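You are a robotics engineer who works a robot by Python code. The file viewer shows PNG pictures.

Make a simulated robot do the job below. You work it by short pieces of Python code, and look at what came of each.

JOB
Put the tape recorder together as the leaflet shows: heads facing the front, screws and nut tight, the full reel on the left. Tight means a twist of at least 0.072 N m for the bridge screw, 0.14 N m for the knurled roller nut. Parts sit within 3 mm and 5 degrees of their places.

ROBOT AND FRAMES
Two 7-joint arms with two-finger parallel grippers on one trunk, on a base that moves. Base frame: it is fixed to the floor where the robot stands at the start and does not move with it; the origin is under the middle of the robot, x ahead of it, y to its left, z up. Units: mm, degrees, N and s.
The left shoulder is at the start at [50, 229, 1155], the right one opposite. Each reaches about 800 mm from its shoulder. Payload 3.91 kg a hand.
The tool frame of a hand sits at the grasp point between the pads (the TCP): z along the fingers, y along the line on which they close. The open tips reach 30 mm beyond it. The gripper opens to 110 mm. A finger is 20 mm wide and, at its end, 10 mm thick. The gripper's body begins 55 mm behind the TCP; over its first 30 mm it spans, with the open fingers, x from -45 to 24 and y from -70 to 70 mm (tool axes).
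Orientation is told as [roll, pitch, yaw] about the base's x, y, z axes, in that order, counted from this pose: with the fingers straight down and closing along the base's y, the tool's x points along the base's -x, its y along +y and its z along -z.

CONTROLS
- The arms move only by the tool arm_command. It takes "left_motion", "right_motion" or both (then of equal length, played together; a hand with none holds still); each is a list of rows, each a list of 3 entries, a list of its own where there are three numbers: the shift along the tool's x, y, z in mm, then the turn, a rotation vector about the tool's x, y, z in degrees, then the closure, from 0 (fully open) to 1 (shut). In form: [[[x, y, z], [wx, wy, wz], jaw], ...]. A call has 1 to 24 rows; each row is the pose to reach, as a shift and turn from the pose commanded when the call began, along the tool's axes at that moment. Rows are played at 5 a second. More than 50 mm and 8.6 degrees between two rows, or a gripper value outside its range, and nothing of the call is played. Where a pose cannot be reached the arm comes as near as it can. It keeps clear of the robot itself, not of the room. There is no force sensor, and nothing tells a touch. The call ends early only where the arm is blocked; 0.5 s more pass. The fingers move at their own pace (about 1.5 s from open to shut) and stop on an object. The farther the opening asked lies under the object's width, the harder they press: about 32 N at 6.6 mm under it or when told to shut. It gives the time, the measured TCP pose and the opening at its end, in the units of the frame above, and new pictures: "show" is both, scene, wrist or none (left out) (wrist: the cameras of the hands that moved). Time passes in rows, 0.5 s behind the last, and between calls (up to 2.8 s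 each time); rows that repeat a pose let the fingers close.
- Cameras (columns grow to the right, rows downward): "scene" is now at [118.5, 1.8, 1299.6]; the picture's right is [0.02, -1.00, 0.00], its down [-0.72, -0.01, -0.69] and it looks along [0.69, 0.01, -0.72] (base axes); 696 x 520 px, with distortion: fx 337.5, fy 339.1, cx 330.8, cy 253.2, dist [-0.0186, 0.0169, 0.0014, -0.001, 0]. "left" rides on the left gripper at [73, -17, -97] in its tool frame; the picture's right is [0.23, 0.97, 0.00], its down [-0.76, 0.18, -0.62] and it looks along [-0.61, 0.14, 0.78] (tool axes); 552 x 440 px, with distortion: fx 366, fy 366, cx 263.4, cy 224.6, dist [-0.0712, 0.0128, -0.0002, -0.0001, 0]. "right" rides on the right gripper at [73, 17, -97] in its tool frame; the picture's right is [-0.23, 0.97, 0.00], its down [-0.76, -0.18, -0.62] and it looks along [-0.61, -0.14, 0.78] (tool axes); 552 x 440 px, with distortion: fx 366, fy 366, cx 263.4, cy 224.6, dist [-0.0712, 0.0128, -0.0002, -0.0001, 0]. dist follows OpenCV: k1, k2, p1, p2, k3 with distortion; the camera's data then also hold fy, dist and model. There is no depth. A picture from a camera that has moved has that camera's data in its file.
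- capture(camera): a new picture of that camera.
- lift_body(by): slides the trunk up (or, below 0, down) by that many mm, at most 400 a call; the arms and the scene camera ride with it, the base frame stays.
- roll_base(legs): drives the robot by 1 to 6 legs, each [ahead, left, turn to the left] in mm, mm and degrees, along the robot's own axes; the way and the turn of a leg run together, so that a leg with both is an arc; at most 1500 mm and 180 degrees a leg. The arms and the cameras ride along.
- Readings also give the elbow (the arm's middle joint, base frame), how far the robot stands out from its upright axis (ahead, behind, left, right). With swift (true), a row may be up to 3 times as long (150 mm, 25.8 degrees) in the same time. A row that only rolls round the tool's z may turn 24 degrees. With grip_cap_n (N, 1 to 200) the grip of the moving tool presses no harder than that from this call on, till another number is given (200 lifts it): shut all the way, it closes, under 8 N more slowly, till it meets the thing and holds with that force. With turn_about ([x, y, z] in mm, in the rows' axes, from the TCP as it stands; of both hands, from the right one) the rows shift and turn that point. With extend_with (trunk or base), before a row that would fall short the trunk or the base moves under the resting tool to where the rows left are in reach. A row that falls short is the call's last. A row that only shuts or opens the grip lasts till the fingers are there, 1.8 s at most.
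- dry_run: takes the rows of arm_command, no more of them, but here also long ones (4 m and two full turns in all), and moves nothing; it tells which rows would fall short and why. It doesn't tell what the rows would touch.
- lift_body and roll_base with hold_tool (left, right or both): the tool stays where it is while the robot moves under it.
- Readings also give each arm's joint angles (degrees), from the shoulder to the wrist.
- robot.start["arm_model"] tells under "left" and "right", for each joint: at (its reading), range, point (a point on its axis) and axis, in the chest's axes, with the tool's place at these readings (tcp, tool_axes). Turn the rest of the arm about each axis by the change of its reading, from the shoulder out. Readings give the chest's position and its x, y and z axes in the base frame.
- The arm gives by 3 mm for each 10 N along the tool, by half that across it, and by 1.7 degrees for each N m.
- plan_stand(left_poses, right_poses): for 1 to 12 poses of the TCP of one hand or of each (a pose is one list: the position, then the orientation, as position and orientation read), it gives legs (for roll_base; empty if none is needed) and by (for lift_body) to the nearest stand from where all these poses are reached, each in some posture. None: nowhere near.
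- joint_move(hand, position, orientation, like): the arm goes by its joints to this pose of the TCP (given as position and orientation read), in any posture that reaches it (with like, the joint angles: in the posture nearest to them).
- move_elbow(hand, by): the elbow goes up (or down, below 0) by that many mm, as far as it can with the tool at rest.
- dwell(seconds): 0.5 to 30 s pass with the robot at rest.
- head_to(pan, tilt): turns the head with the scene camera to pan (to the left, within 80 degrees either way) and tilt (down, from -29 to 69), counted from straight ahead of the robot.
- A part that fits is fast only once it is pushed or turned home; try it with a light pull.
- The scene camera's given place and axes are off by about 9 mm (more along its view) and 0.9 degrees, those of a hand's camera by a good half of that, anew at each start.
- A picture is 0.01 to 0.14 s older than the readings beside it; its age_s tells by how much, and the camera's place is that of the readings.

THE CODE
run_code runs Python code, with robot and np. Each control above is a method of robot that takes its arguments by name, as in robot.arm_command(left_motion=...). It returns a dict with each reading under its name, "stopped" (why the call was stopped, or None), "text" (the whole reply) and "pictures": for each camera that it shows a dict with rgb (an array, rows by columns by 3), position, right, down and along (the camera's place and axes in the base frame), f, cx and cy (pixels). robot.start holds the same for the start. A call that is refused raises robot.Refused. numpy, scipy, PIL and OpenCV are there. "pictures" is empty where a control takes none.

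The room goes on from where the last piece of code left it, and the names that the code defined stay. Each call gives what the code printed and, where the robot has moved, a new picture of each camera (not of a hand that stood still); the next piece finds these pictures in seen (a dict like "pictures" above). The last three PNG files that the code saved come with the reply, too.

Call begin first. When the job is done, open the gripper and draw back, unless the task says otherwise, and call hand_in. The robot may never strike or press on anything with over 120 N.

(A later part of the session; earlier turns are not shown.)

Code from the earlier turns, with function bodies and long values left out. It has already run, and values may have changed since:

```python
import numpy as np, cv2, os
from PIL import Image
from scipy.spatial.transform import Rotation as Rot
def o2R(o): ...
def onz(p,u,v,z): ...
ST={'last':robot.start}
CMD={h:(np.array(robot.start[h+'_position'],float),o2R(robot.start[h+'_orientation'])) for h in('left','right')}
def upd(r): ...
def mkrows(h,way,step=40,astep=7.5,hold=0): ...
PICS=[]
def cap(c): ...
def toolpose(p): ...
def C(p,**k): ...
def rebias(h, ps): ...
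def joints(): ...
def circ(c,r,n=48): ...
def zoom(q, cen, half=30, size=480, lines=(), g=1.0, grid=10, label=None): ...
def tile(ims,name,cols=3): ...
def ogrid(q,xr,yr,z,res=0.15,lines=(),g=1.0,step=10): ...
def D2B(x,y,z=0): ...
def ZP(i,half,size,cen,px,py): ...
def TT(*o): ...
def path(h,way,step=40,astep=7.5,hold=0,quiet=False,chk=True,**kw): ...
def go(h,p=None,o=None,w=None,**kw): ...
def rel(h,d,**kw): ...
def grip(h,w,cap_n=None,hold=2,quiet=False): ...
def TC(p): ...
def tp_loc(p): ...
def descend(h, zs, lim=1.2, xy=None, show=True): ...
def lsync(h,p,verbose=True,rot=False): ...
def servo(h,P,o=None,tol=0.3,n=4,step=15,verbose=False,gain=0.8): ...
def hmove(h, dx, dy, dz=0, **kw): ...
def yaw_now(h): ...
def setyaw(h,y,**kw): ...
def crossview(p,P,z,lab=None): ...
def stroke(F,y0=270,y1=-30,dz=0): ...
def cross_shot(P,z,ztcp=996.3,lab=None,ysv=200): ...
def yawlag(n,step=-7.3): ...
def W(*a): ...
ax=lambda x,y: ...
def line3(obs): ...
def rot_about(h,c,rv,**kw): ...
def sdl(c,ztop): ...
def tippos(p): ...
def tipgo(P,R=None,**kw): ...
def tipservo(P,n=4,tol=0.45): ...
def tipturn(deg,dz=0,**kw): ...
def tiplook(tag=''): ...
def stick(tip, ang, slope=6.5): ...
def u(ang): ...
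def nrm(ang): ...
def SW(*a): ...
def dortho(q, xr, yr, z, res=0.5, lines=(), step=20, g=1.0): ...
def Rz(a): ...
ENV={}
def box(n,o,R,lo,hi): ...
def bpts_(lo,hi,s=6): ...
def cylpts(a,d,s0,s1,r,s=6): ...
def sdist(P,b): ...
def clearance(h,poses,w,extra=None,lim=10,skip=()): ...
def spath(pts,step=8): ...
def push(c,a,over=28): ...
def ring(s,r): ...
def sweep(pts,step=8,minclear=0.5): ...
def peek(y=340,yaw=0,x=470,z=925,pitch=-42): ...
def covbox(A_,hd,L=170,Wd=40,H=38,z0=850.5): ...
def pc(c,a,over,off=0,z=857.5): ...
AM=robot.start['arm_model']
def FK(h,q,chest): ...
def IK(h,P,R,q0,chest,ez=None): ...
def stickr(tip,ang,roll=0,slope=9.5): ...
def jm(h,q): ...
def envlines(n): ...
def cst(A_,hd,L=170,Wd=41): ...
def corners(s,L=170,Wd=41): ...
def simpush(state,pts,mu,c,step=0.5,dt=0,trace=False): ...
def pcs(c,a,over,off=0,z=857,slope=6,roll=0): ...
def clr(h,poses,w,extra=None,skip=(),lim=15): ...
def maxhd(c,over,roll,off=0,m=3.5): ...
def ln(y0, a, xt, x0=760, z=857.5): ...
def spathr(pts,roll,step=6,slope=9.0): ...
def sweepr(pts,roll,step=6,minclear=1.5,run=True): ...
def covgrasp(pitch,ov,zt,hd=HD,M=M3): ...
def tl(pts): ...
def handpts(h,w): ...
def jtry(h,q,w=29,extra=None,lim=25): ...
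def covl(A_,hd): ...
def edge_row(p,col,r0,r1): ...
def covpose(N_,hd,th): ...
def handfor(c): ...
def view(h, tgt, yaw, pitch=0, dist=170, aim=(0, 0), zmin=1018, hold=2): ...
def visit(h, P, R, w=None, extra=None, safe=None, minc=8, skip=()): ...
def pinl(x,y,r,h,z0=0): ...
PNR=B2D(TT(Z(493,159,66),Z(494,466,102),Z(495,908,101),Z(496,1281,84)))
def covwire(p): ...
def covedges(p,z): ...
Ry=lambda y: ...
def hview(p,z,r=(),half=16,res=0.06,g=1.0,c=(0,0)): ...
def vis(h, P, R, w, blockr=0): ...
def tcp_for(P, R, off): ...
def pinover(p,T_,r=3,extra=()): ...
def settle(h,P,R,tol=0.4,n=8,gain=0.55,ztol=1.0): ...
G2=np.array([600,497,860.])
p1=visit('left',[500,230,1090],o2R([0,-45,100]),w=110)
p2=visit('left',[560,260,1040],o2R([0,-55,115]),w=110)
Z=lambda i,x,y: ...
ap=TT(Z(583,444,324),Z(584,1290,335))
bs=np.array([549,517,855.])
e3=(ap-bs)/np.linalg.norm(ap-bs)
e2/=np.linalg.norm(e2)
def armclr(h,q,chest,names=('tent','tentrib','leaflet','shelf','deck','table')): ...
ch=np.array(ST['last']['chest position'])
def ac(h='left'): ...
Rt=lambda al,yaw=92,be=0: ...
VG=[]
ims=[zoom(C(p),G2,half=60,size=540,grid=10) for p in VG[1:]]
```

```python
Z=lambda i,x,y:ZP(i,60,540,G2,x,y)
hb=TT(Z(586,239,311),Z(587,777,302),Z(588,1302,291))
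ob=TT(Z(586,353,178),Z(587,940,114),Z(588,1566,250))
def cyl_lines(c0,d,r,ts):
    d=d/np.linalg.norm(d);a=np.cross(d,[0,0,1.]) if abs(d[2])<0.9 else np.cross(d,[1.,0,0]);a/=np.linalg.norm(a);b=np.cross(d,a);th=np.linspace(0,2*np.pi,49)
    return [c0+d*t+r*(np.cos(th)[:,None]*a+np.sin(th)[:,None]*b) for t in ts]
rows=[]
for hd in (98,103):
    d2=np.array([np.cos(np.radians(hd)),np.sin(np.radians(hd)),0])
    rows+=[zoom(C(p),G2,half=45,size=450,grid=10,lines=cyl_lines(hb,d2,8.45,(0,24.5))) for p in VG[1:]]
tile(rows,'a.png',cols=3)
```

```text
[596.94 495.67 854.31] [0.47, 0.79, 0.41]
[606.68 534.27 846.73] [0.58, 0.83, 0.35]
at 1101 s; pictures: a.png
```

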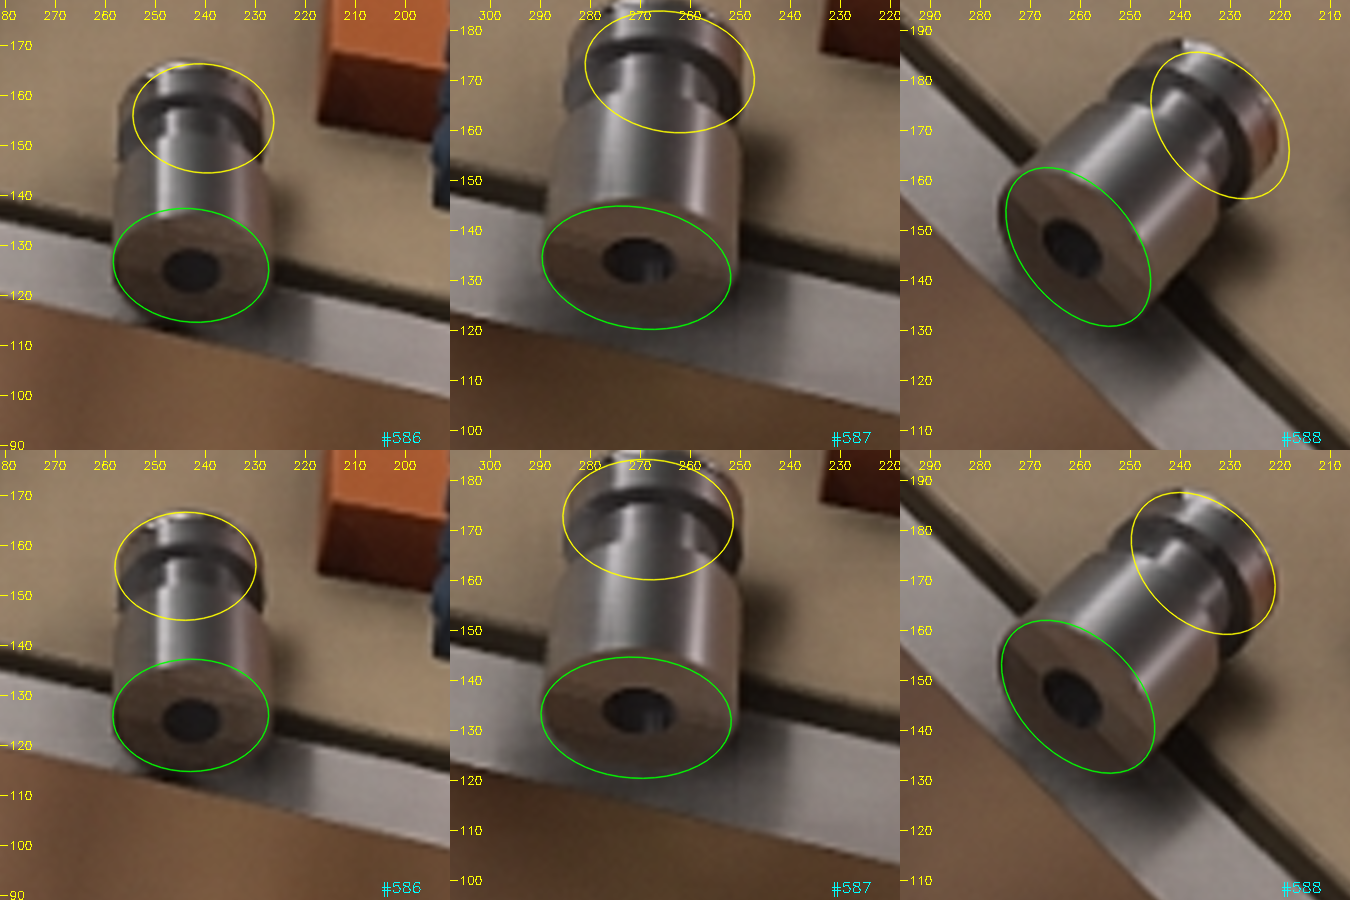

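```python
H_=[onz(*Z(586,239,311),859),onz(*Z(587,777,302),859),onz(*Z(588,1302,291),859)];print(np.round(H_,1));hb=np.mean(H_,0)
print('block corner',np.round([onz(*Z(586,353,178),850.5),onz(*Z(587,940,114),850.5),onz(*Z(588,1566,250),850.5)],1))
d2=np.array([np.cos(np.radians(102)),np.sin(np.radians(102)),0])
rows=[zoom(C(p),hb+d2*10,half=45,size=450,grid=10,lines=cyl_lines(h_,d2,8.45,(0,24.5))) for p,h_ in zip(VG[1:],H_)]
tile(rows,'a.png',cols=3)
q=C(VG[2]);im=ogrid(q,(570,630),(470,545),850.5,res=0.1,step=10);Image.fromarray(im).save('b.png')
```

```text
[[597.4 490.3 859. ]
 [597.7 493.  859. ]
 [598.8 491.6 859. ]]
block corner [[606.9 528.9 850.5]
 [606.9 531.6 850.5]
 [607.8 530.  850.5]]
at 1101 s; pictures: a.png, b.png
```

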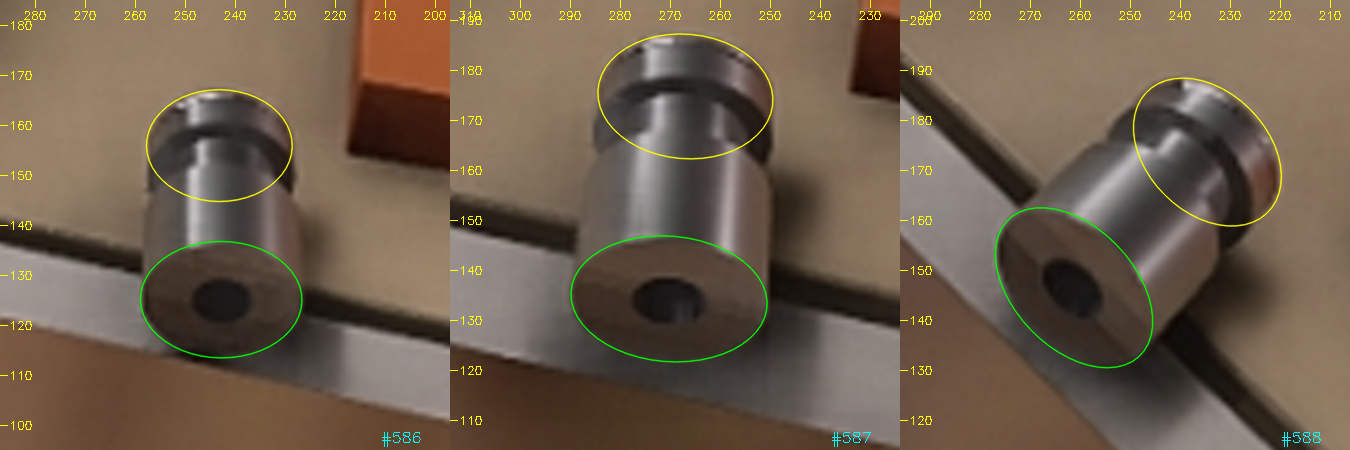

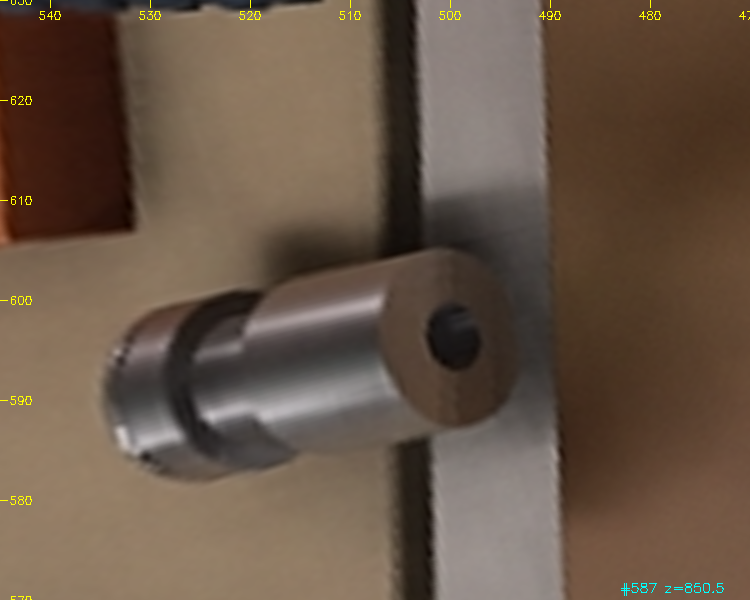

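```python
box('orange',[607,530,0],np.eye(3),[0,-1,850],[60,90,866])
hb=np.array([598.0,492.0,859]);
Rg=o2R([0,-15,102]);tipc=hb+d2*11.5;tipc[2]=855.6;Pg=tipc-30*Rg[:,2];print(Pg,Rg[:,2])
print(clr('left',[(Pg,Rg,0)],32,lim=15,skip=('table',)),clr('left',[(Pg,Rg,0)],32,lim=15))
rebias('left',VG[1:])
p=visit('left',Pg-32*Rg[:,2],Rg,w=33,minc=6);ac();ps_=[p]
go('left',Pg-18*Rg[:,2],step=6,hold=2);ps_.append(cap('left'));ac()
rows=[zoom(C(p),hb+d2*10,half=70,size=700,grid=10,lines=cyl_lines(hb,d2,8.45,(0,24.5))) for p in ps_];tile(rows,'a.png',cols=2)
```

```text
[597.22 495.65 884.58] [-0.05  0.25 -0.97]
(10.0, ('finger', 'matL')) (2.5, ('finger', 'table'))
rebias [ 0.71  0.1  -0.66] [-0.16 -0.13  0.02]
arm (39, 'elbow', 'tent') elbow [315.8, 385.9, 1153.0] j [91.8, 33.9, -118.0, 30.4, -80.8, 79.8, -81.6]
left pos [597.9 491.4 902.5] ori [ -0.1 -15.1 102.1] open 33.1 err [-0.29  0.3   0.54] t 1103.5 stopped None
arm (38, 'elbow', 'tent') elbow [318.4, 386.1, 1145.6] j [90.0, 33.5, -117.7, 28.7, -80.6, 78.5, -82.3]
at 1104 s; pictures: scene, left, a.png
```

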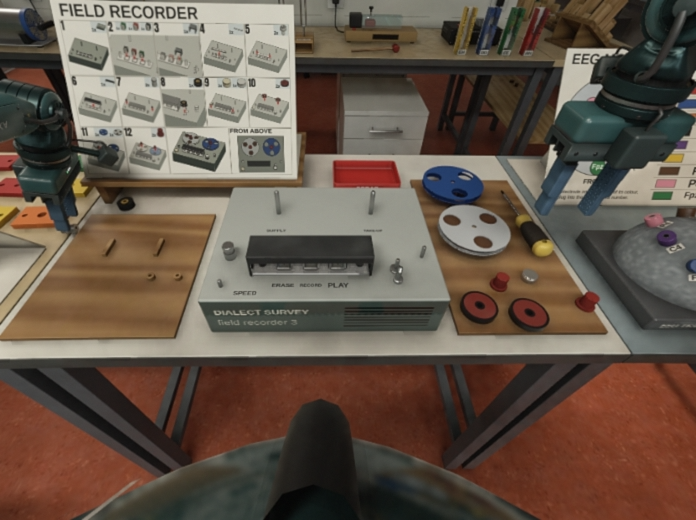

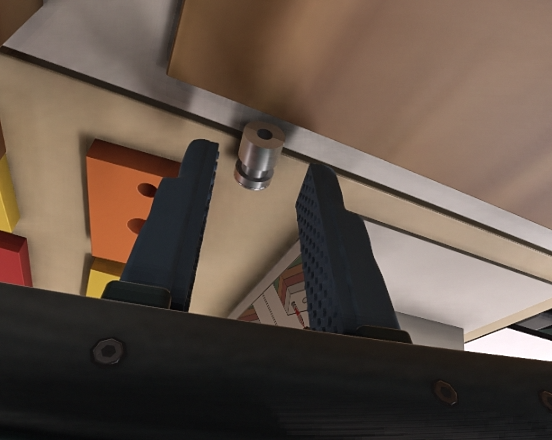

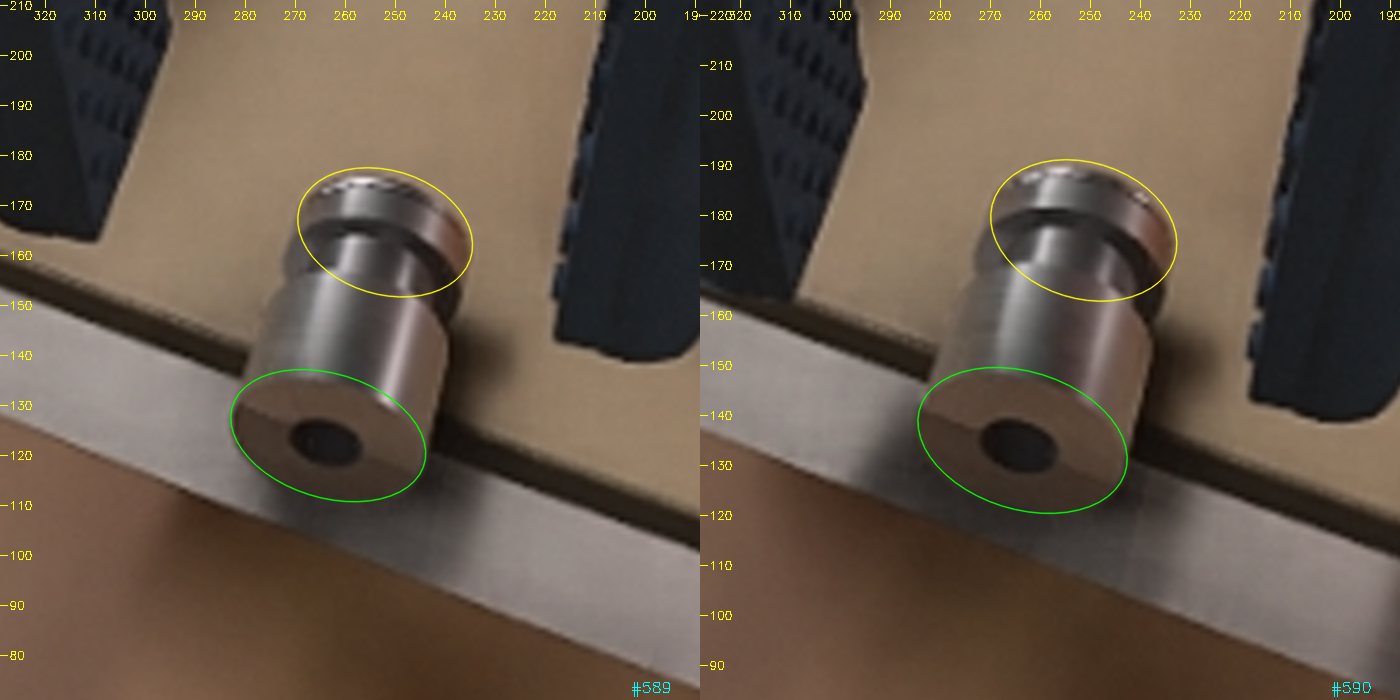

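```python
Pg=Pg-[0,0,0.6]
go('left',Pg,step=5,hold=2)
grip('left',0,20,hold=5);k1=cap('left');assert 14<k1['open']<19
go('left',Pg-22*Rg[:,2],step=6,hold=1,quiet=True);k2=cap('left')
# guide in the tool frame
gb=Rg.T@(hb-Pg);gd=Rg.T@d2;print(gb,gd)
R2_=o2R([0,-15,180]);print(R2_@gd)
hb2=np.array([590,356,857.5+8.5]);P2=hb2-R2_@gb;print(P2)
GP={'part':cylpts(gb,gd,0,24.5,8.5,4)}
go('left',[575,420,940],quiet=True);ac()
p=visit('left',P2+[0,0,25],R2_,extra=GP,minc=6);ac()
go('left',P2+[0,0,4],step=7,hold=1);go('left',P2+[0,0,0.8],step=2,hold=2);k3=cap('left')
ims=[zoom(TC(k),gb+gd*10,half=60,size=480,grid=0,lines=cyl_lines(gb,gd,8.45,(0,24.5))) for k in (k1,k2,k3)];tile(ims,'a.png',cols=3)
```

```text
left pos [596.6 494.8 885. ] ori [ -0.2 -15.1 102.2] open 33.1 err [-0.62 -0.85  1.02] t 1104.8 stopped None
left pos [596.8 494.7 884.8] ori [ -0.3 -15.  102. ] open 15.5 err [-0.42 -0.95  0.82] t 1107.0 stopped None
[10.07 -0.   23.16] [-0.97 -0.    0.26]
[-1.  0. -0.]
[586.26 356.   890.98]
arm (52, 'elbow', 'tent') elbow [296.7, 418.5, 1189.1] j [100.6, 40.8, -119.0, 58.2, -84.9, 82.5, -62.2]
arm (72, 'wrist', 'leaflet') elbow [337.7, 344.0, 1150.3] j [90.2, 25.5, -112.7, 29.0, -69.5, 94.5, 1.6]
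left pos [584.6 356.1 896.5] ori [  0.  -15.1 179.9] open 15.5 err [-1.66  0.1   1.52] t 1113.5 stopped None
left pos [584.7 355.2 893.7] ori [  0.  -15.  179.9] open 15.5 err [-1.56 -0.8   1.92] t 1114.4 stopped None
at 1114 s; pictures: scene, left, a.png
```

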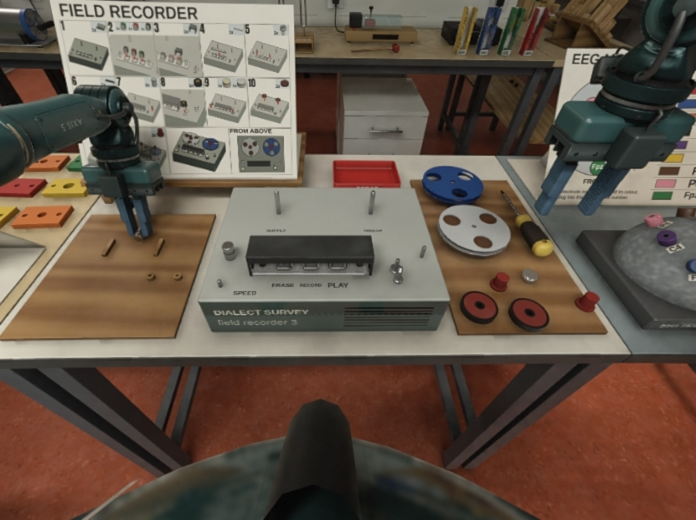

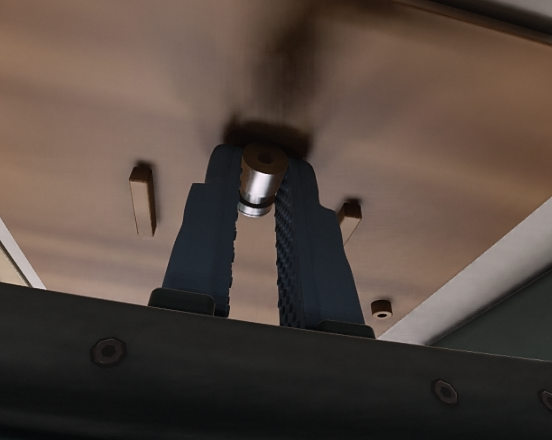

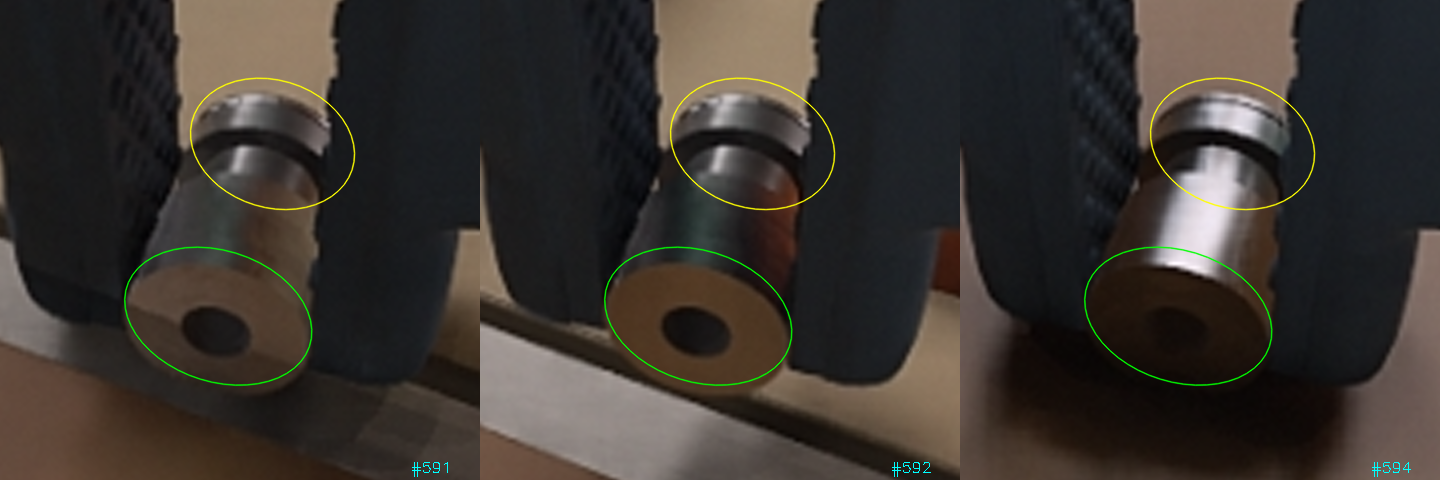

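```python
go('left',P2+[0,0,-0.7],step=2,hold=2,chk=False)
grip('left',22,hold=2,quiet=True);grip('left',33,hold=1,quiet=True);k4=cap('left')
CMD['left']=(CMD['left'][0]+[-1.4,-0.5,1.3],CMD['left'][1])
go('left',P2+[0,0,30],step=8,hold=1,quiet=True);k5=cap('left')
cG=hb2+[-12,0,0]
Rs=o2R([0,50,180]);p=visit('left',cG-70*Rs[:,2],Rs,minc=6);ac()
ims=[zoom(C(k),cG,half=50,size=500,grid=10,lines=cyl_lines(hb2,np.array([-1.,0,0]),8.45,(0,24.5))) for k in (k4,k5,p)];tile(ims,'a.png',cols=3)
```

```text
left pos [584.6 355.2 893.7] ori [  0.  -15.  179.9] open 15.5 err [-1.66 -0.8   3.42] t 1115.1 stopped None
arm (88, 'fore', 'tent') elbow [157.3, 522.9, 1151.7] j [92.1, 73.2, -116.3, 112.0, -152.2, 38.3, 75.2]
at 1121 s; pictures: scene, left, a.png
```

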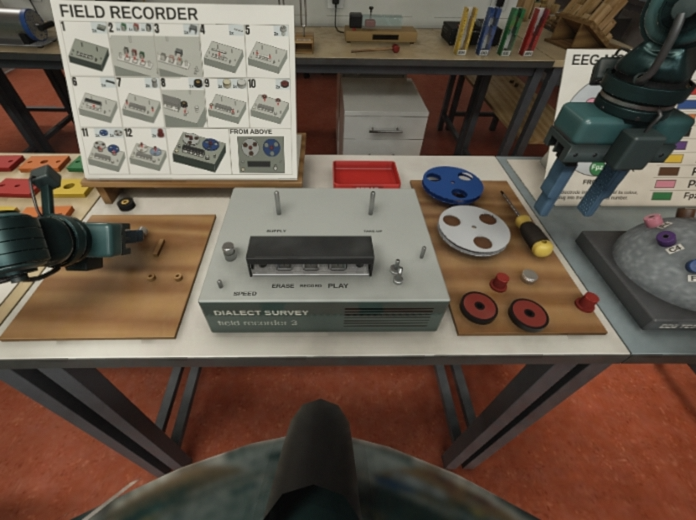

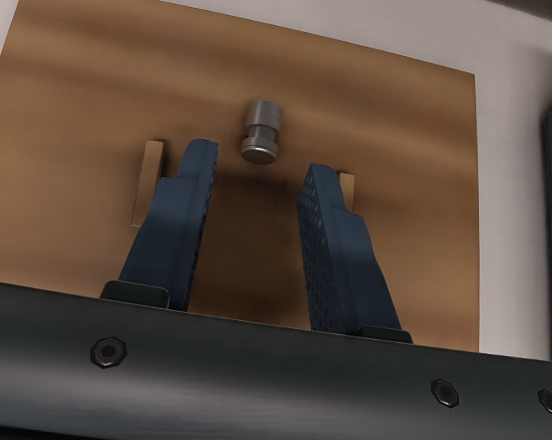

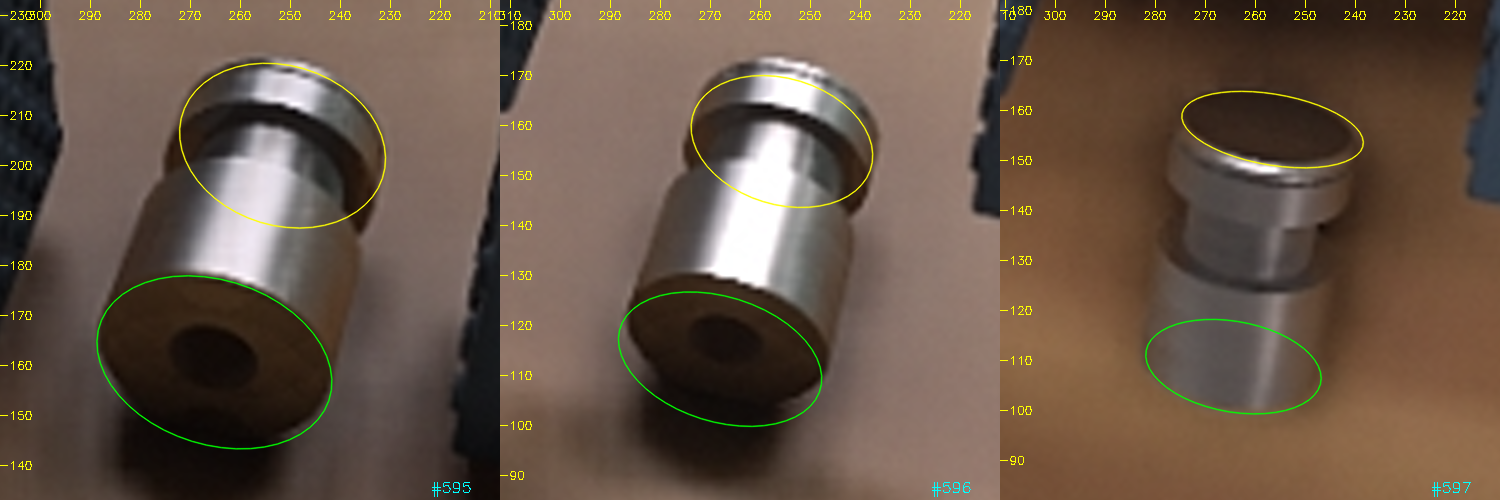

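```python
hb2=np.array([590.0,355.6,866]);d2=np.array([-1,0.015,0]);
Rs=o2R([0,50,179.3]);tipc=hb2+d2*9.3;tipc[2]=867.2;Ps=tipc-30*Rs[:,2]
print(clr('left',[(Ps,Rs,0)],33,lim=15,skip=('matL','table')),clr('left',[(Ps,Rs,0)],33,lim=15))
ps_=[p];go('left',Ps-25*Rs[:,2],Rs,step=10,hold=1,quiet=True);ps_.append(cap('left'))
go('left',Ps-12*Rs[:,2],step=6,hold=1,quiet=True);ps_.append(cap('left'));rebias('left',ps_)
go('left',Ps,step=4,hold=2);k0=cap('left')
grip('left',0,20,hold=5);k1=cap('left');assert 14<k1['open']<19
go('left',Ps+[0,0,20],step=6,hold=1,quiet=True);k2=cap('left')
gb=Rs.T@(hb2-Ps);gd=Rs.T@d2;print(gb,gd)
ims=[zoom(TC(k),gb+gd*10,half=60,size=480,grid=0,lines=cyl_lines(gb,gd,8.45,(0,24.5))) for k in (k0,k1,k2)];tile(ims,'a.png',cols=3)
```

```text
(13.7, ('finger', 'railR')) (1.9, ('finger', 'matL'))
rebias [ 0.96  0.37 -0.92] [0.04 0.11 0.09]
left pos [558.2 355.2 885.3] ori [  0.   49.8 179.5] open 33.1 err [ 0.48 -0.82 -1.18] t 1124.2 stopped None
left pos [558.3 355.6 885.3] ori [ -0.1  49.9 178.9] open 15.7 err [ 0.58 -0.42 -1.18] t 1126.4 stopped None
[ 5.06  0.03 37.9 ] [-0.64 -0.   -0.77]
at 1128 s; pictures: scene, left, a.png
```

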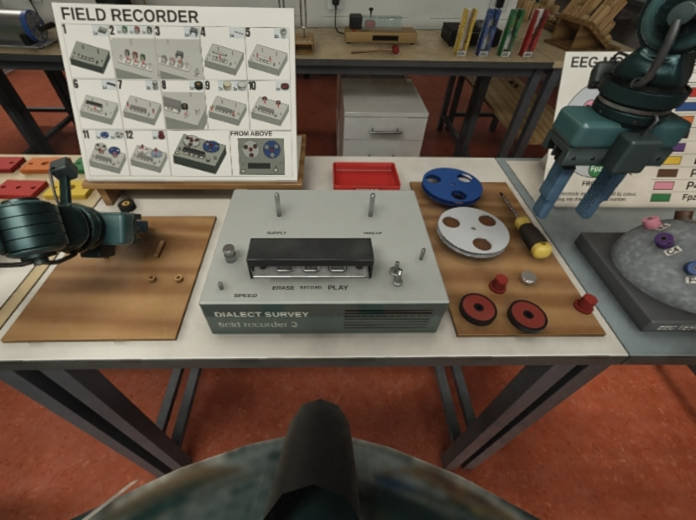

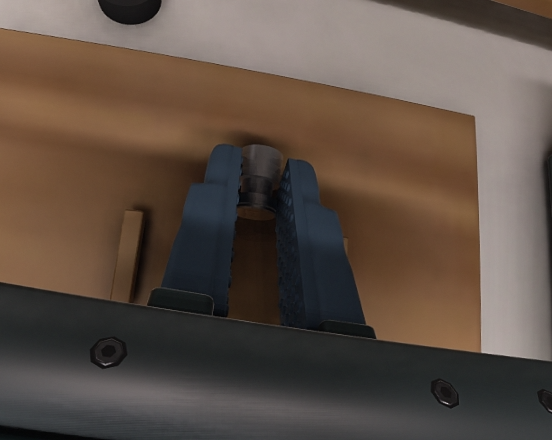

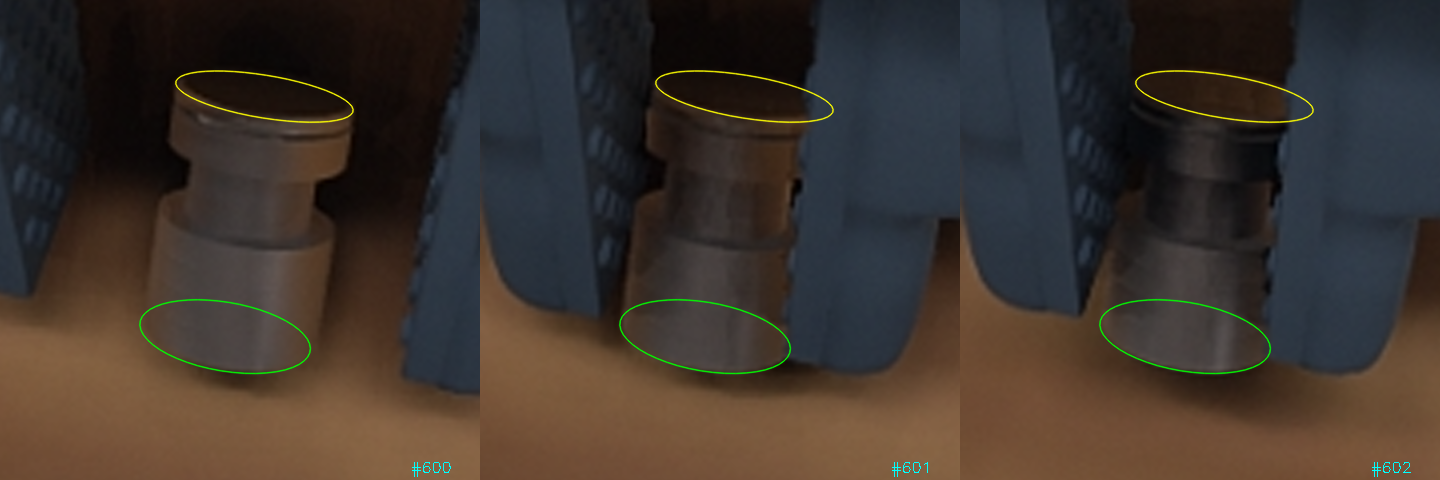

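```python
Ru=o2R([0,-40,179.3]);print(Ru@gd)
GP={'part':cylpts(gb,gd,0,24.5,8.5,4)}
foot=np.array([445,360,857.5]);Pu=foot-Ru@gb;print(Pu)
wy=[([520,358,950],Rs,None),([480,360,960],o2R([0,5,179.3]),None),(Pu+[0,0,40],Ru,None),(Pu+[0,0,6],Ru,None)]
ps_=mkrows('left',wy,step=15);print(clr('left',ps_,17,GP,lim=20,skip=('table',)))
path('left',wy[:3],hold=1);ac();ps_=[cap('left')]
go('left',Pu+[0,0,15],step=10,hold=1,quiet=True);ps_.append(cap('left'))
go('left',Pu+[0,0,5],step=5,hold=1,quiet=True);ps_.append(cap('left'));rebias('left',ps_)
for dz in (2.5,1.2,0,-1):
    go('left',Pu+[0,0,dz],step=3,hold=1,quiet=True,chk=False);k=cap('left');ps_.append(k);print(dz,np.round(toolpose(k)[0]-CMD['left'][0],1))
ims=[zoom(TC(k),gb+gd*10,half=70,size=400,grid=0,g=0.6,lines=cyl_lines(gb,gd,8.45,(0,24.5))) for k in ps_[3:]];tile(ims,'a.png',cols=4)
```

```text
[0. 0. 1.]
[465.48 359.78 889.78]
(5.9, ('part', 'matL'))
left pos [466.4 359.5 929.2] ori [ -0.1 -40.1 179.5] open 15.7 err [ 0.92 -0.28 -0.58] t 1130.8 stopped None
arm (52, 'elbow', 'tent') elbow [302.9, 406.5, 1165.1] j [94.3, 37.9, -118.4, 55.2, -63.2, 110.4, 13.0]
rebias [ 0.25 -0.01 -0.01] [0.29 0.04 0.07]
2.5 [-0.5  0.5  1.3]
1.2 [0.3 0.1 0.1]
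0 [-0.4  0.2  1.2]
-1 [-0.3  0.1  2.1]
at 1135 s; pictures: scene, left, a.png
```

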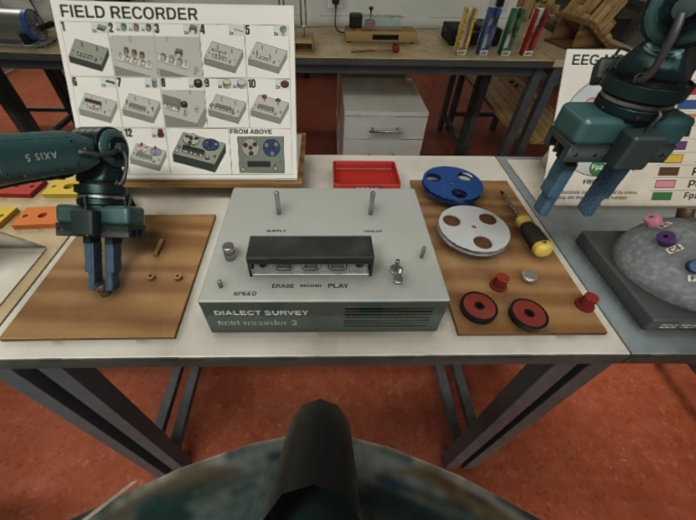

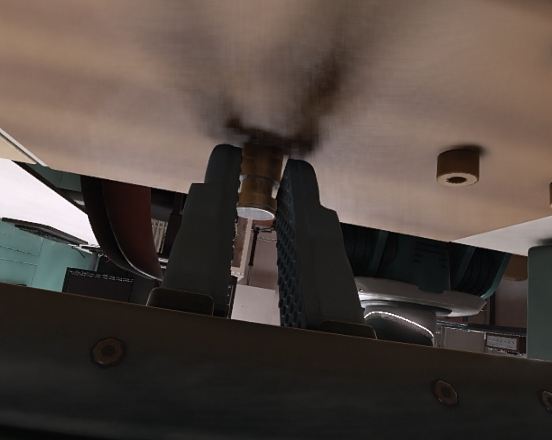

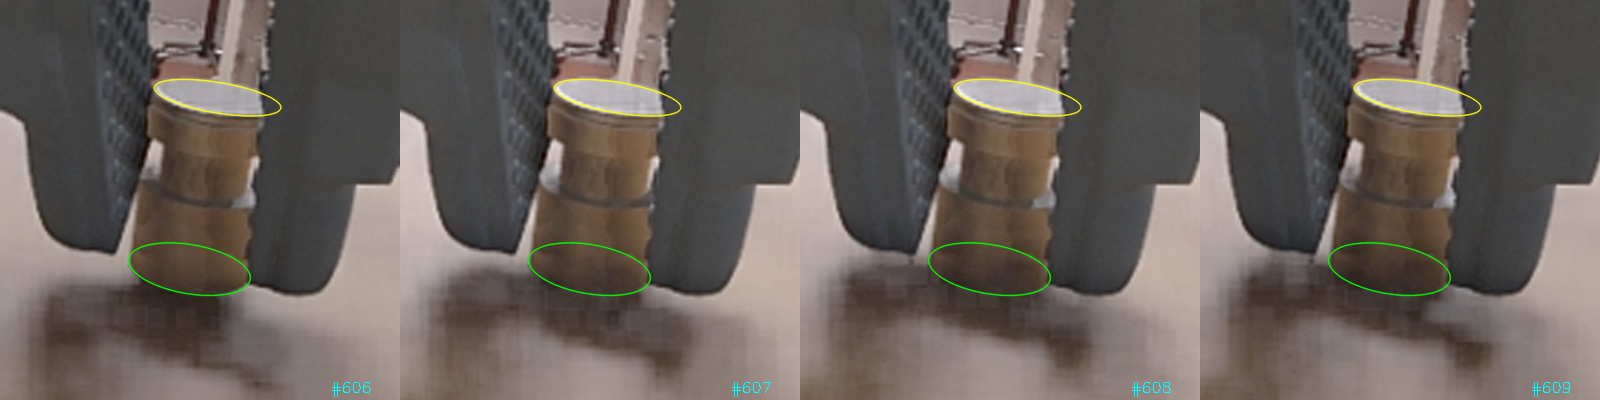

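```python
go('left',Pu+[0,0,0.7],step=3,hold=1,quiet=True,chk=False)
grip('left',22,hold=2,quiet=True);grip('left',36,hold=1,quiet=True)
go('left',Pu-35*Ru[:,2],step=8,quiet=True)
g2=np.array([445,360,882.0]);VG=[]
for yaw in (180,90,5):
    p=visit('left',[445,360,925],Ry(yaw),w=36,minc=6);VG.append(p)
ims=[ogrid(C(p),(430,460),(345,375),882,res=0.06,step=5,lines=[circ(g2,8.4)]) for p in VG];tile(ims,'a.png',cols=3)
```

```text
at 1144 s; pictures: scene, left, a.png
```

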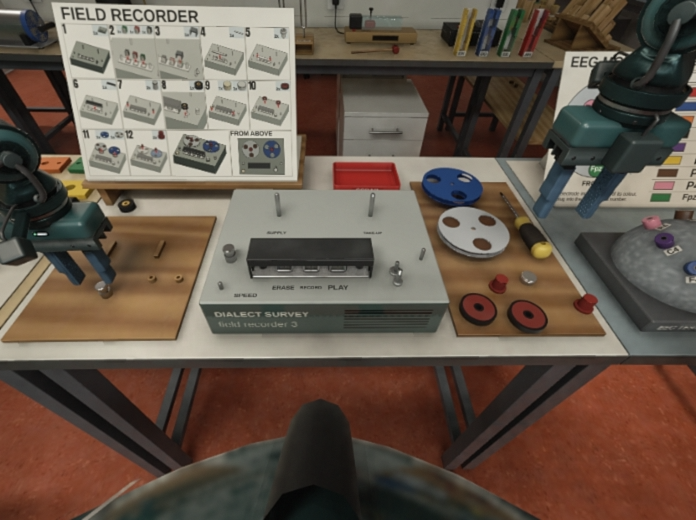

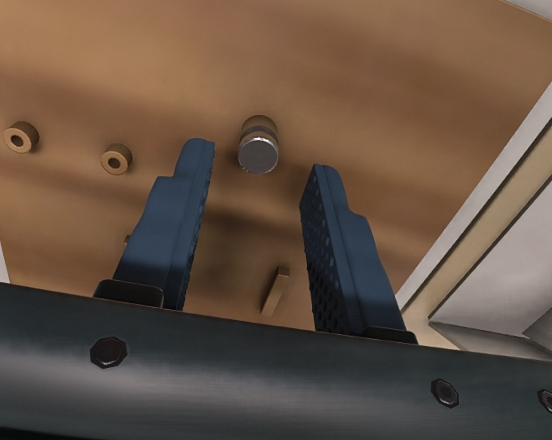

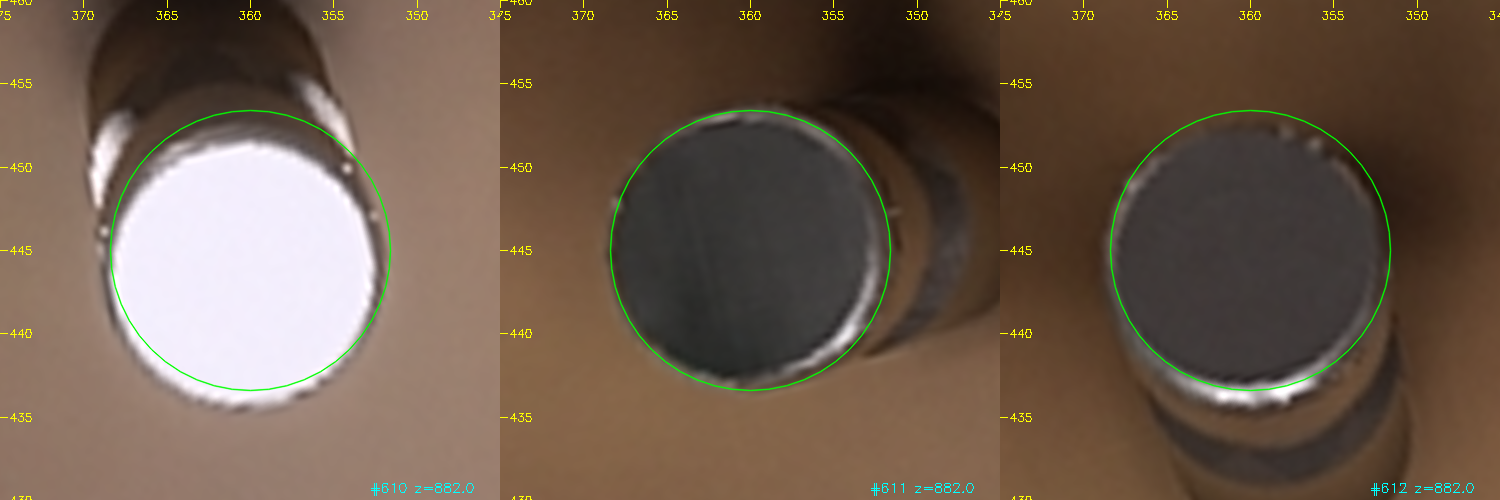

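```python
rebias('left',VG)
g2=np.array([444.4,360.3,882.6])
go('left',[g2[0],g2[1],905],step=10,hold=1,quiet=True);go('left',[g2[0],g2[1],897.3],step=4,hold=2);p=cap('left')
Image.fromarray(hview(p,-14.7,r=(8.4,))).save('a.png')
```

```text
rebias [-0.61  0.82  0.34] [-0.18 -0.19 -0.3 ]
left pos [443.6 360.3 896.4] ori [-0.2 -0.1  4.8] open 35.6 err [-0.8  0.  -0.9] t 1145.8 stopped None
at 1146 s; pictures: scene, left, a.png
```

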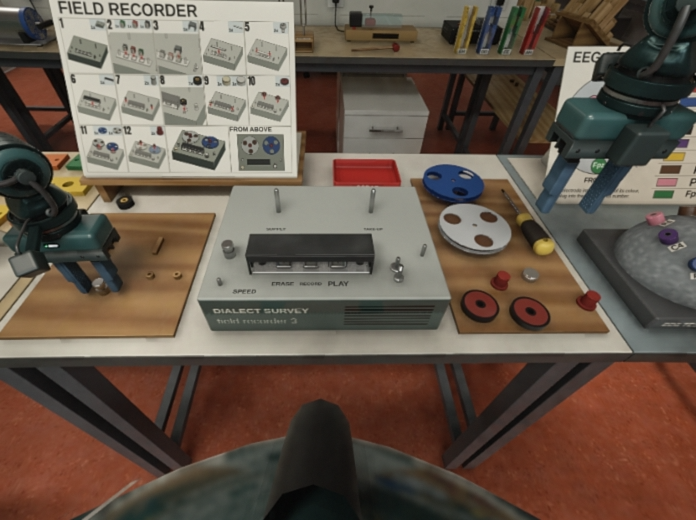

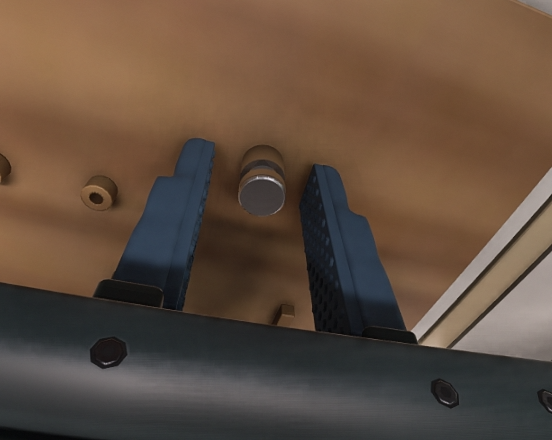

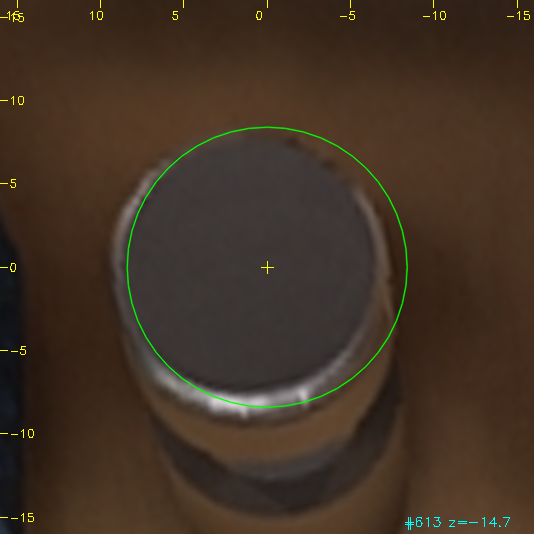

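```python
hmove('left',0,0.7,0,hold=1,quiet=True,chk=False)
grip('left',0,20,hold=5);k1=cap('left');assert 14<k1['open']<19
rel('left',[0,0,15],step=6,hold=1,quiet=True);k2=cap('left')
GP={'part':cylpts([0,0,0],[0,0,1],14,39.5,8.5,4)}
go('right',[440,-380,1090],[0,0,-178],quiet=True)
PR_=D2B(*PNR);Rw=Ry(45)
p=visit('left',PR_+[0,0,39.5+12],Rw,extra=GP,safe=1045,minc=5);lsync('left',p)
Tg=tcp_for(PR_+[0,0,39.5+3],Rw,(0.1,0.1))
p=servo('left',Tg,Rw,n=2);p=settle('left',Tg,Rw,tol=0.5)
a,R=tp_loc(p)
Image.fromarray(np.hstack([hview(k,-14.7,r=(8.4,)) for k in (k1,k2,p)])).save('a.png')
Image.fromarray(pinover(p,PNR,extra=[circ(a+R@[-0.1,0.1,39.3],8.4)])).save('b.png')
```

```text
left pos [444.6 360.2 896.9] ori [-0.3 -0.1  4.9] open 15.7 err [ 0.26 -0.8  -0.4 ] t 1148.6 stopped None
loc tool [ 469.37 -138.35 1005.49] [ 0.15  0.16 44.98] words 12 err [-0.82 -0.34 -1.25] [-0.01  0.22 -0.02]
servo n 2 at [ 469.9  -137.55  997.63] err [-0.29  0.6  -0.1 ] rot [ 0.01  0.2  -0.06] words 11
settle 5 err [-0.49 -0.01  0.16] words 11
at 1159 s; pictures: scene, right, left, a.png, b.png
```

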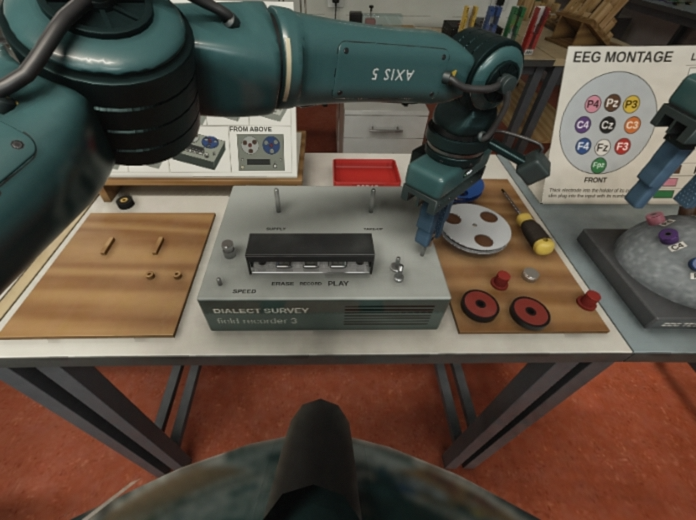

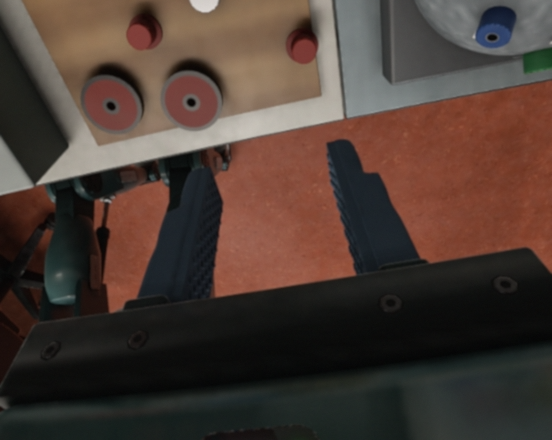

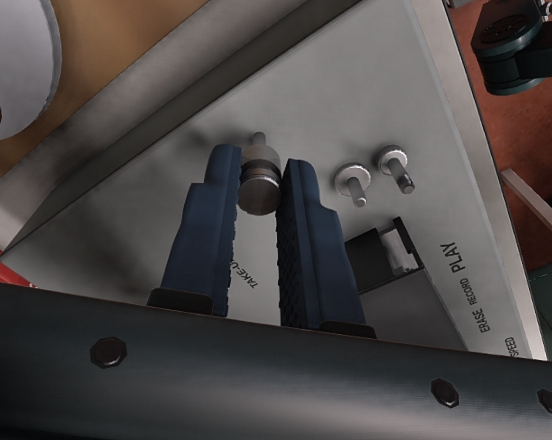

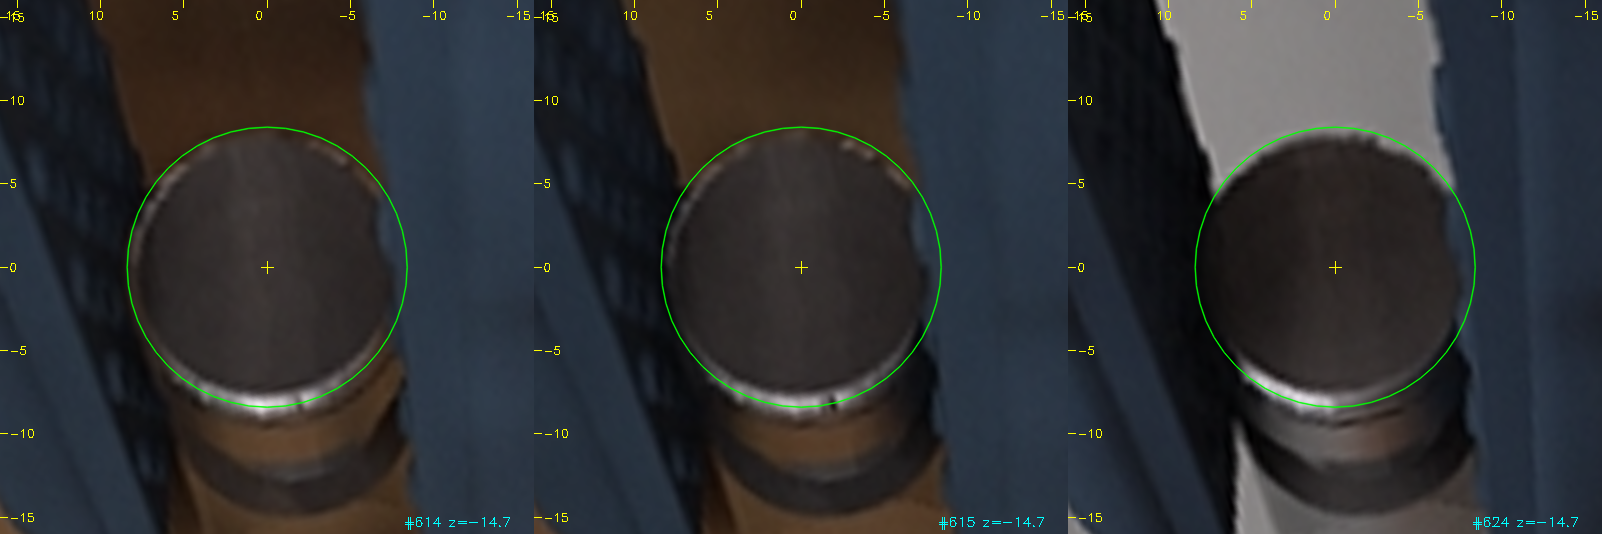

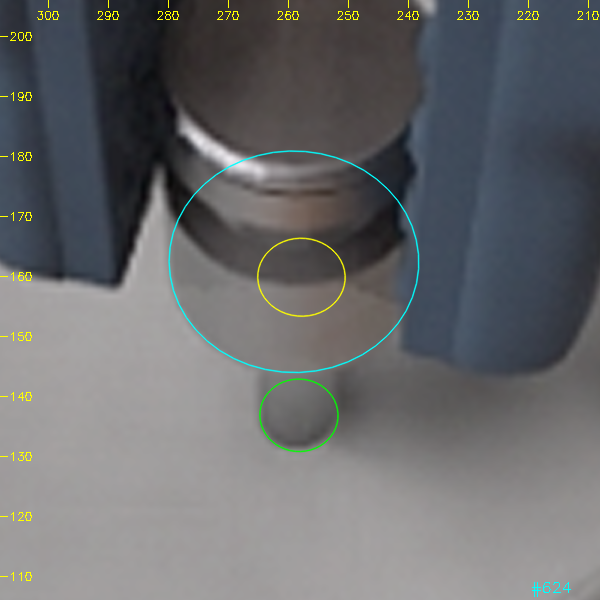

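```python
def seat(h,zs_entry,zs_down,zseat,push=3.4,pull=2.2):
    # entry steps must pass freely; then down, press, and pull lightly
    ps_=descend(h,zs_entry,lim=1.7);a=tp_loc(ps_[-1])[0]
    if a[2]-CMD[h][0][2]>1.7: print('NOT ENTERED');return ps_
    ps_+=descend(h,zs_down,lim=push);z0=tp_loc(ps_[-1])[0][2];print('stops at',round(z0,2),'expected',zseat)
    ps_+=descend(h,([z0+1,z0+pull] if pull else [])+[z0],lim=99);return ps_
ps_=seat('left',[995.5,994,992.5,991],[985,980,976,973.5,972,970.5,969,968],972.5)
Image.fromarray(np.hstack([hview(k,-14.7,r=(8.4,)) for k in (ps_[0],ps_[-4],ps_[-2])])).save('a.png')
```

```text
z cmd 995.5 at [ 469.61 -137.04  995.64] err [-0.58  1.11  0.14] ori [ 0.19  0.14 44.95] w 10 open 15.7
 z cmd 994.0 at [ 469.8  -137.88  994.42] err [-0.39  0.27  0.42] ori [ 0.13  0.2  44.95] w 10 open 15.7
 z cmd 992.5 at [ 470.04 -138.1   992.85] err [-0.15  0.05  0.35] ori [ 0.2   0.19 45.  ] w 10 open 15.7
 z cmd 991.0 at [ 469.9  -138.13  991.52] err [-0.29  0.02  0.52] ori [ 0.21  0.1  44.91] w 10 open 15.7
 z cmd 985.0 at [ 469.91 -137.95  985.39] err [-0.28  0.2   0.39] ori [ 0.14  0.19 45.03] w 10 open 15.7
 z cmd 980.0 at [ 470.05 -138.26  980.08] err [-0.13 -0.11  0.08] ori [ 0.27 -0.   44.98] w 9 open 15.7
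 z cmd 976.0 at [ 470.03 -138.17  975.87] err [-0.16 -0.02 -0.13] ori [ 0.17  0.08 44.95] w 8 open 15.7
 z cmd 973.5 at [ 470.17 -138.14  973.31] err [-0.02  0.01 -0.19] ori [ 0.21  0.14 45.01] w 7 open 15.7
 z cmd 972.0 at [ 470.23 -137.97  972.36] err [0.04 0.18 0.36] ori [ 0.19  0.11 45.01] w 7 open 15.7
 z cmd 970.5 at [ 470.22 -137.97  972.42] err [0.04 0.18 1.92] ori [ 0.2   0.13 44.97] w 7 open 15.7
 z cmd 969.0 at [ 470.24 -137.92  972.3 ] err [0.06 0.23 3.3 ] ori [ 0.16  0.12 45.01] w 7 open 15.7
 z cmd 968.0 at [ 470.2  -137.97  972.33] err [0.01 0.18 4.33] ori [ 0.17  0.13 44.97] w 7 open 15.7
 held up
stops at 972.33 expected 972.5
 z cmd 973.3 at [ 470.22 -138.01  972.37] err [ 0.03  0.14 -0.96] ori [ 0.23  0.14 44.93] w 7 open 15.7
 z cmd 974.5 at [ 470.19 -138.01  972.37] err [ 0.01  0.14 -2.16] ori [ 0.23  0.14 44.95] w 7 open 15.7
 z cmd 972.3 at [ 470.25 -137.96  972.32] err [ 0.06  0.2  -0.  ] ori [ 0.21  0.14 44.99] w 7 open 15.7
at 1166 s; pictures: scene, left, a.png
```

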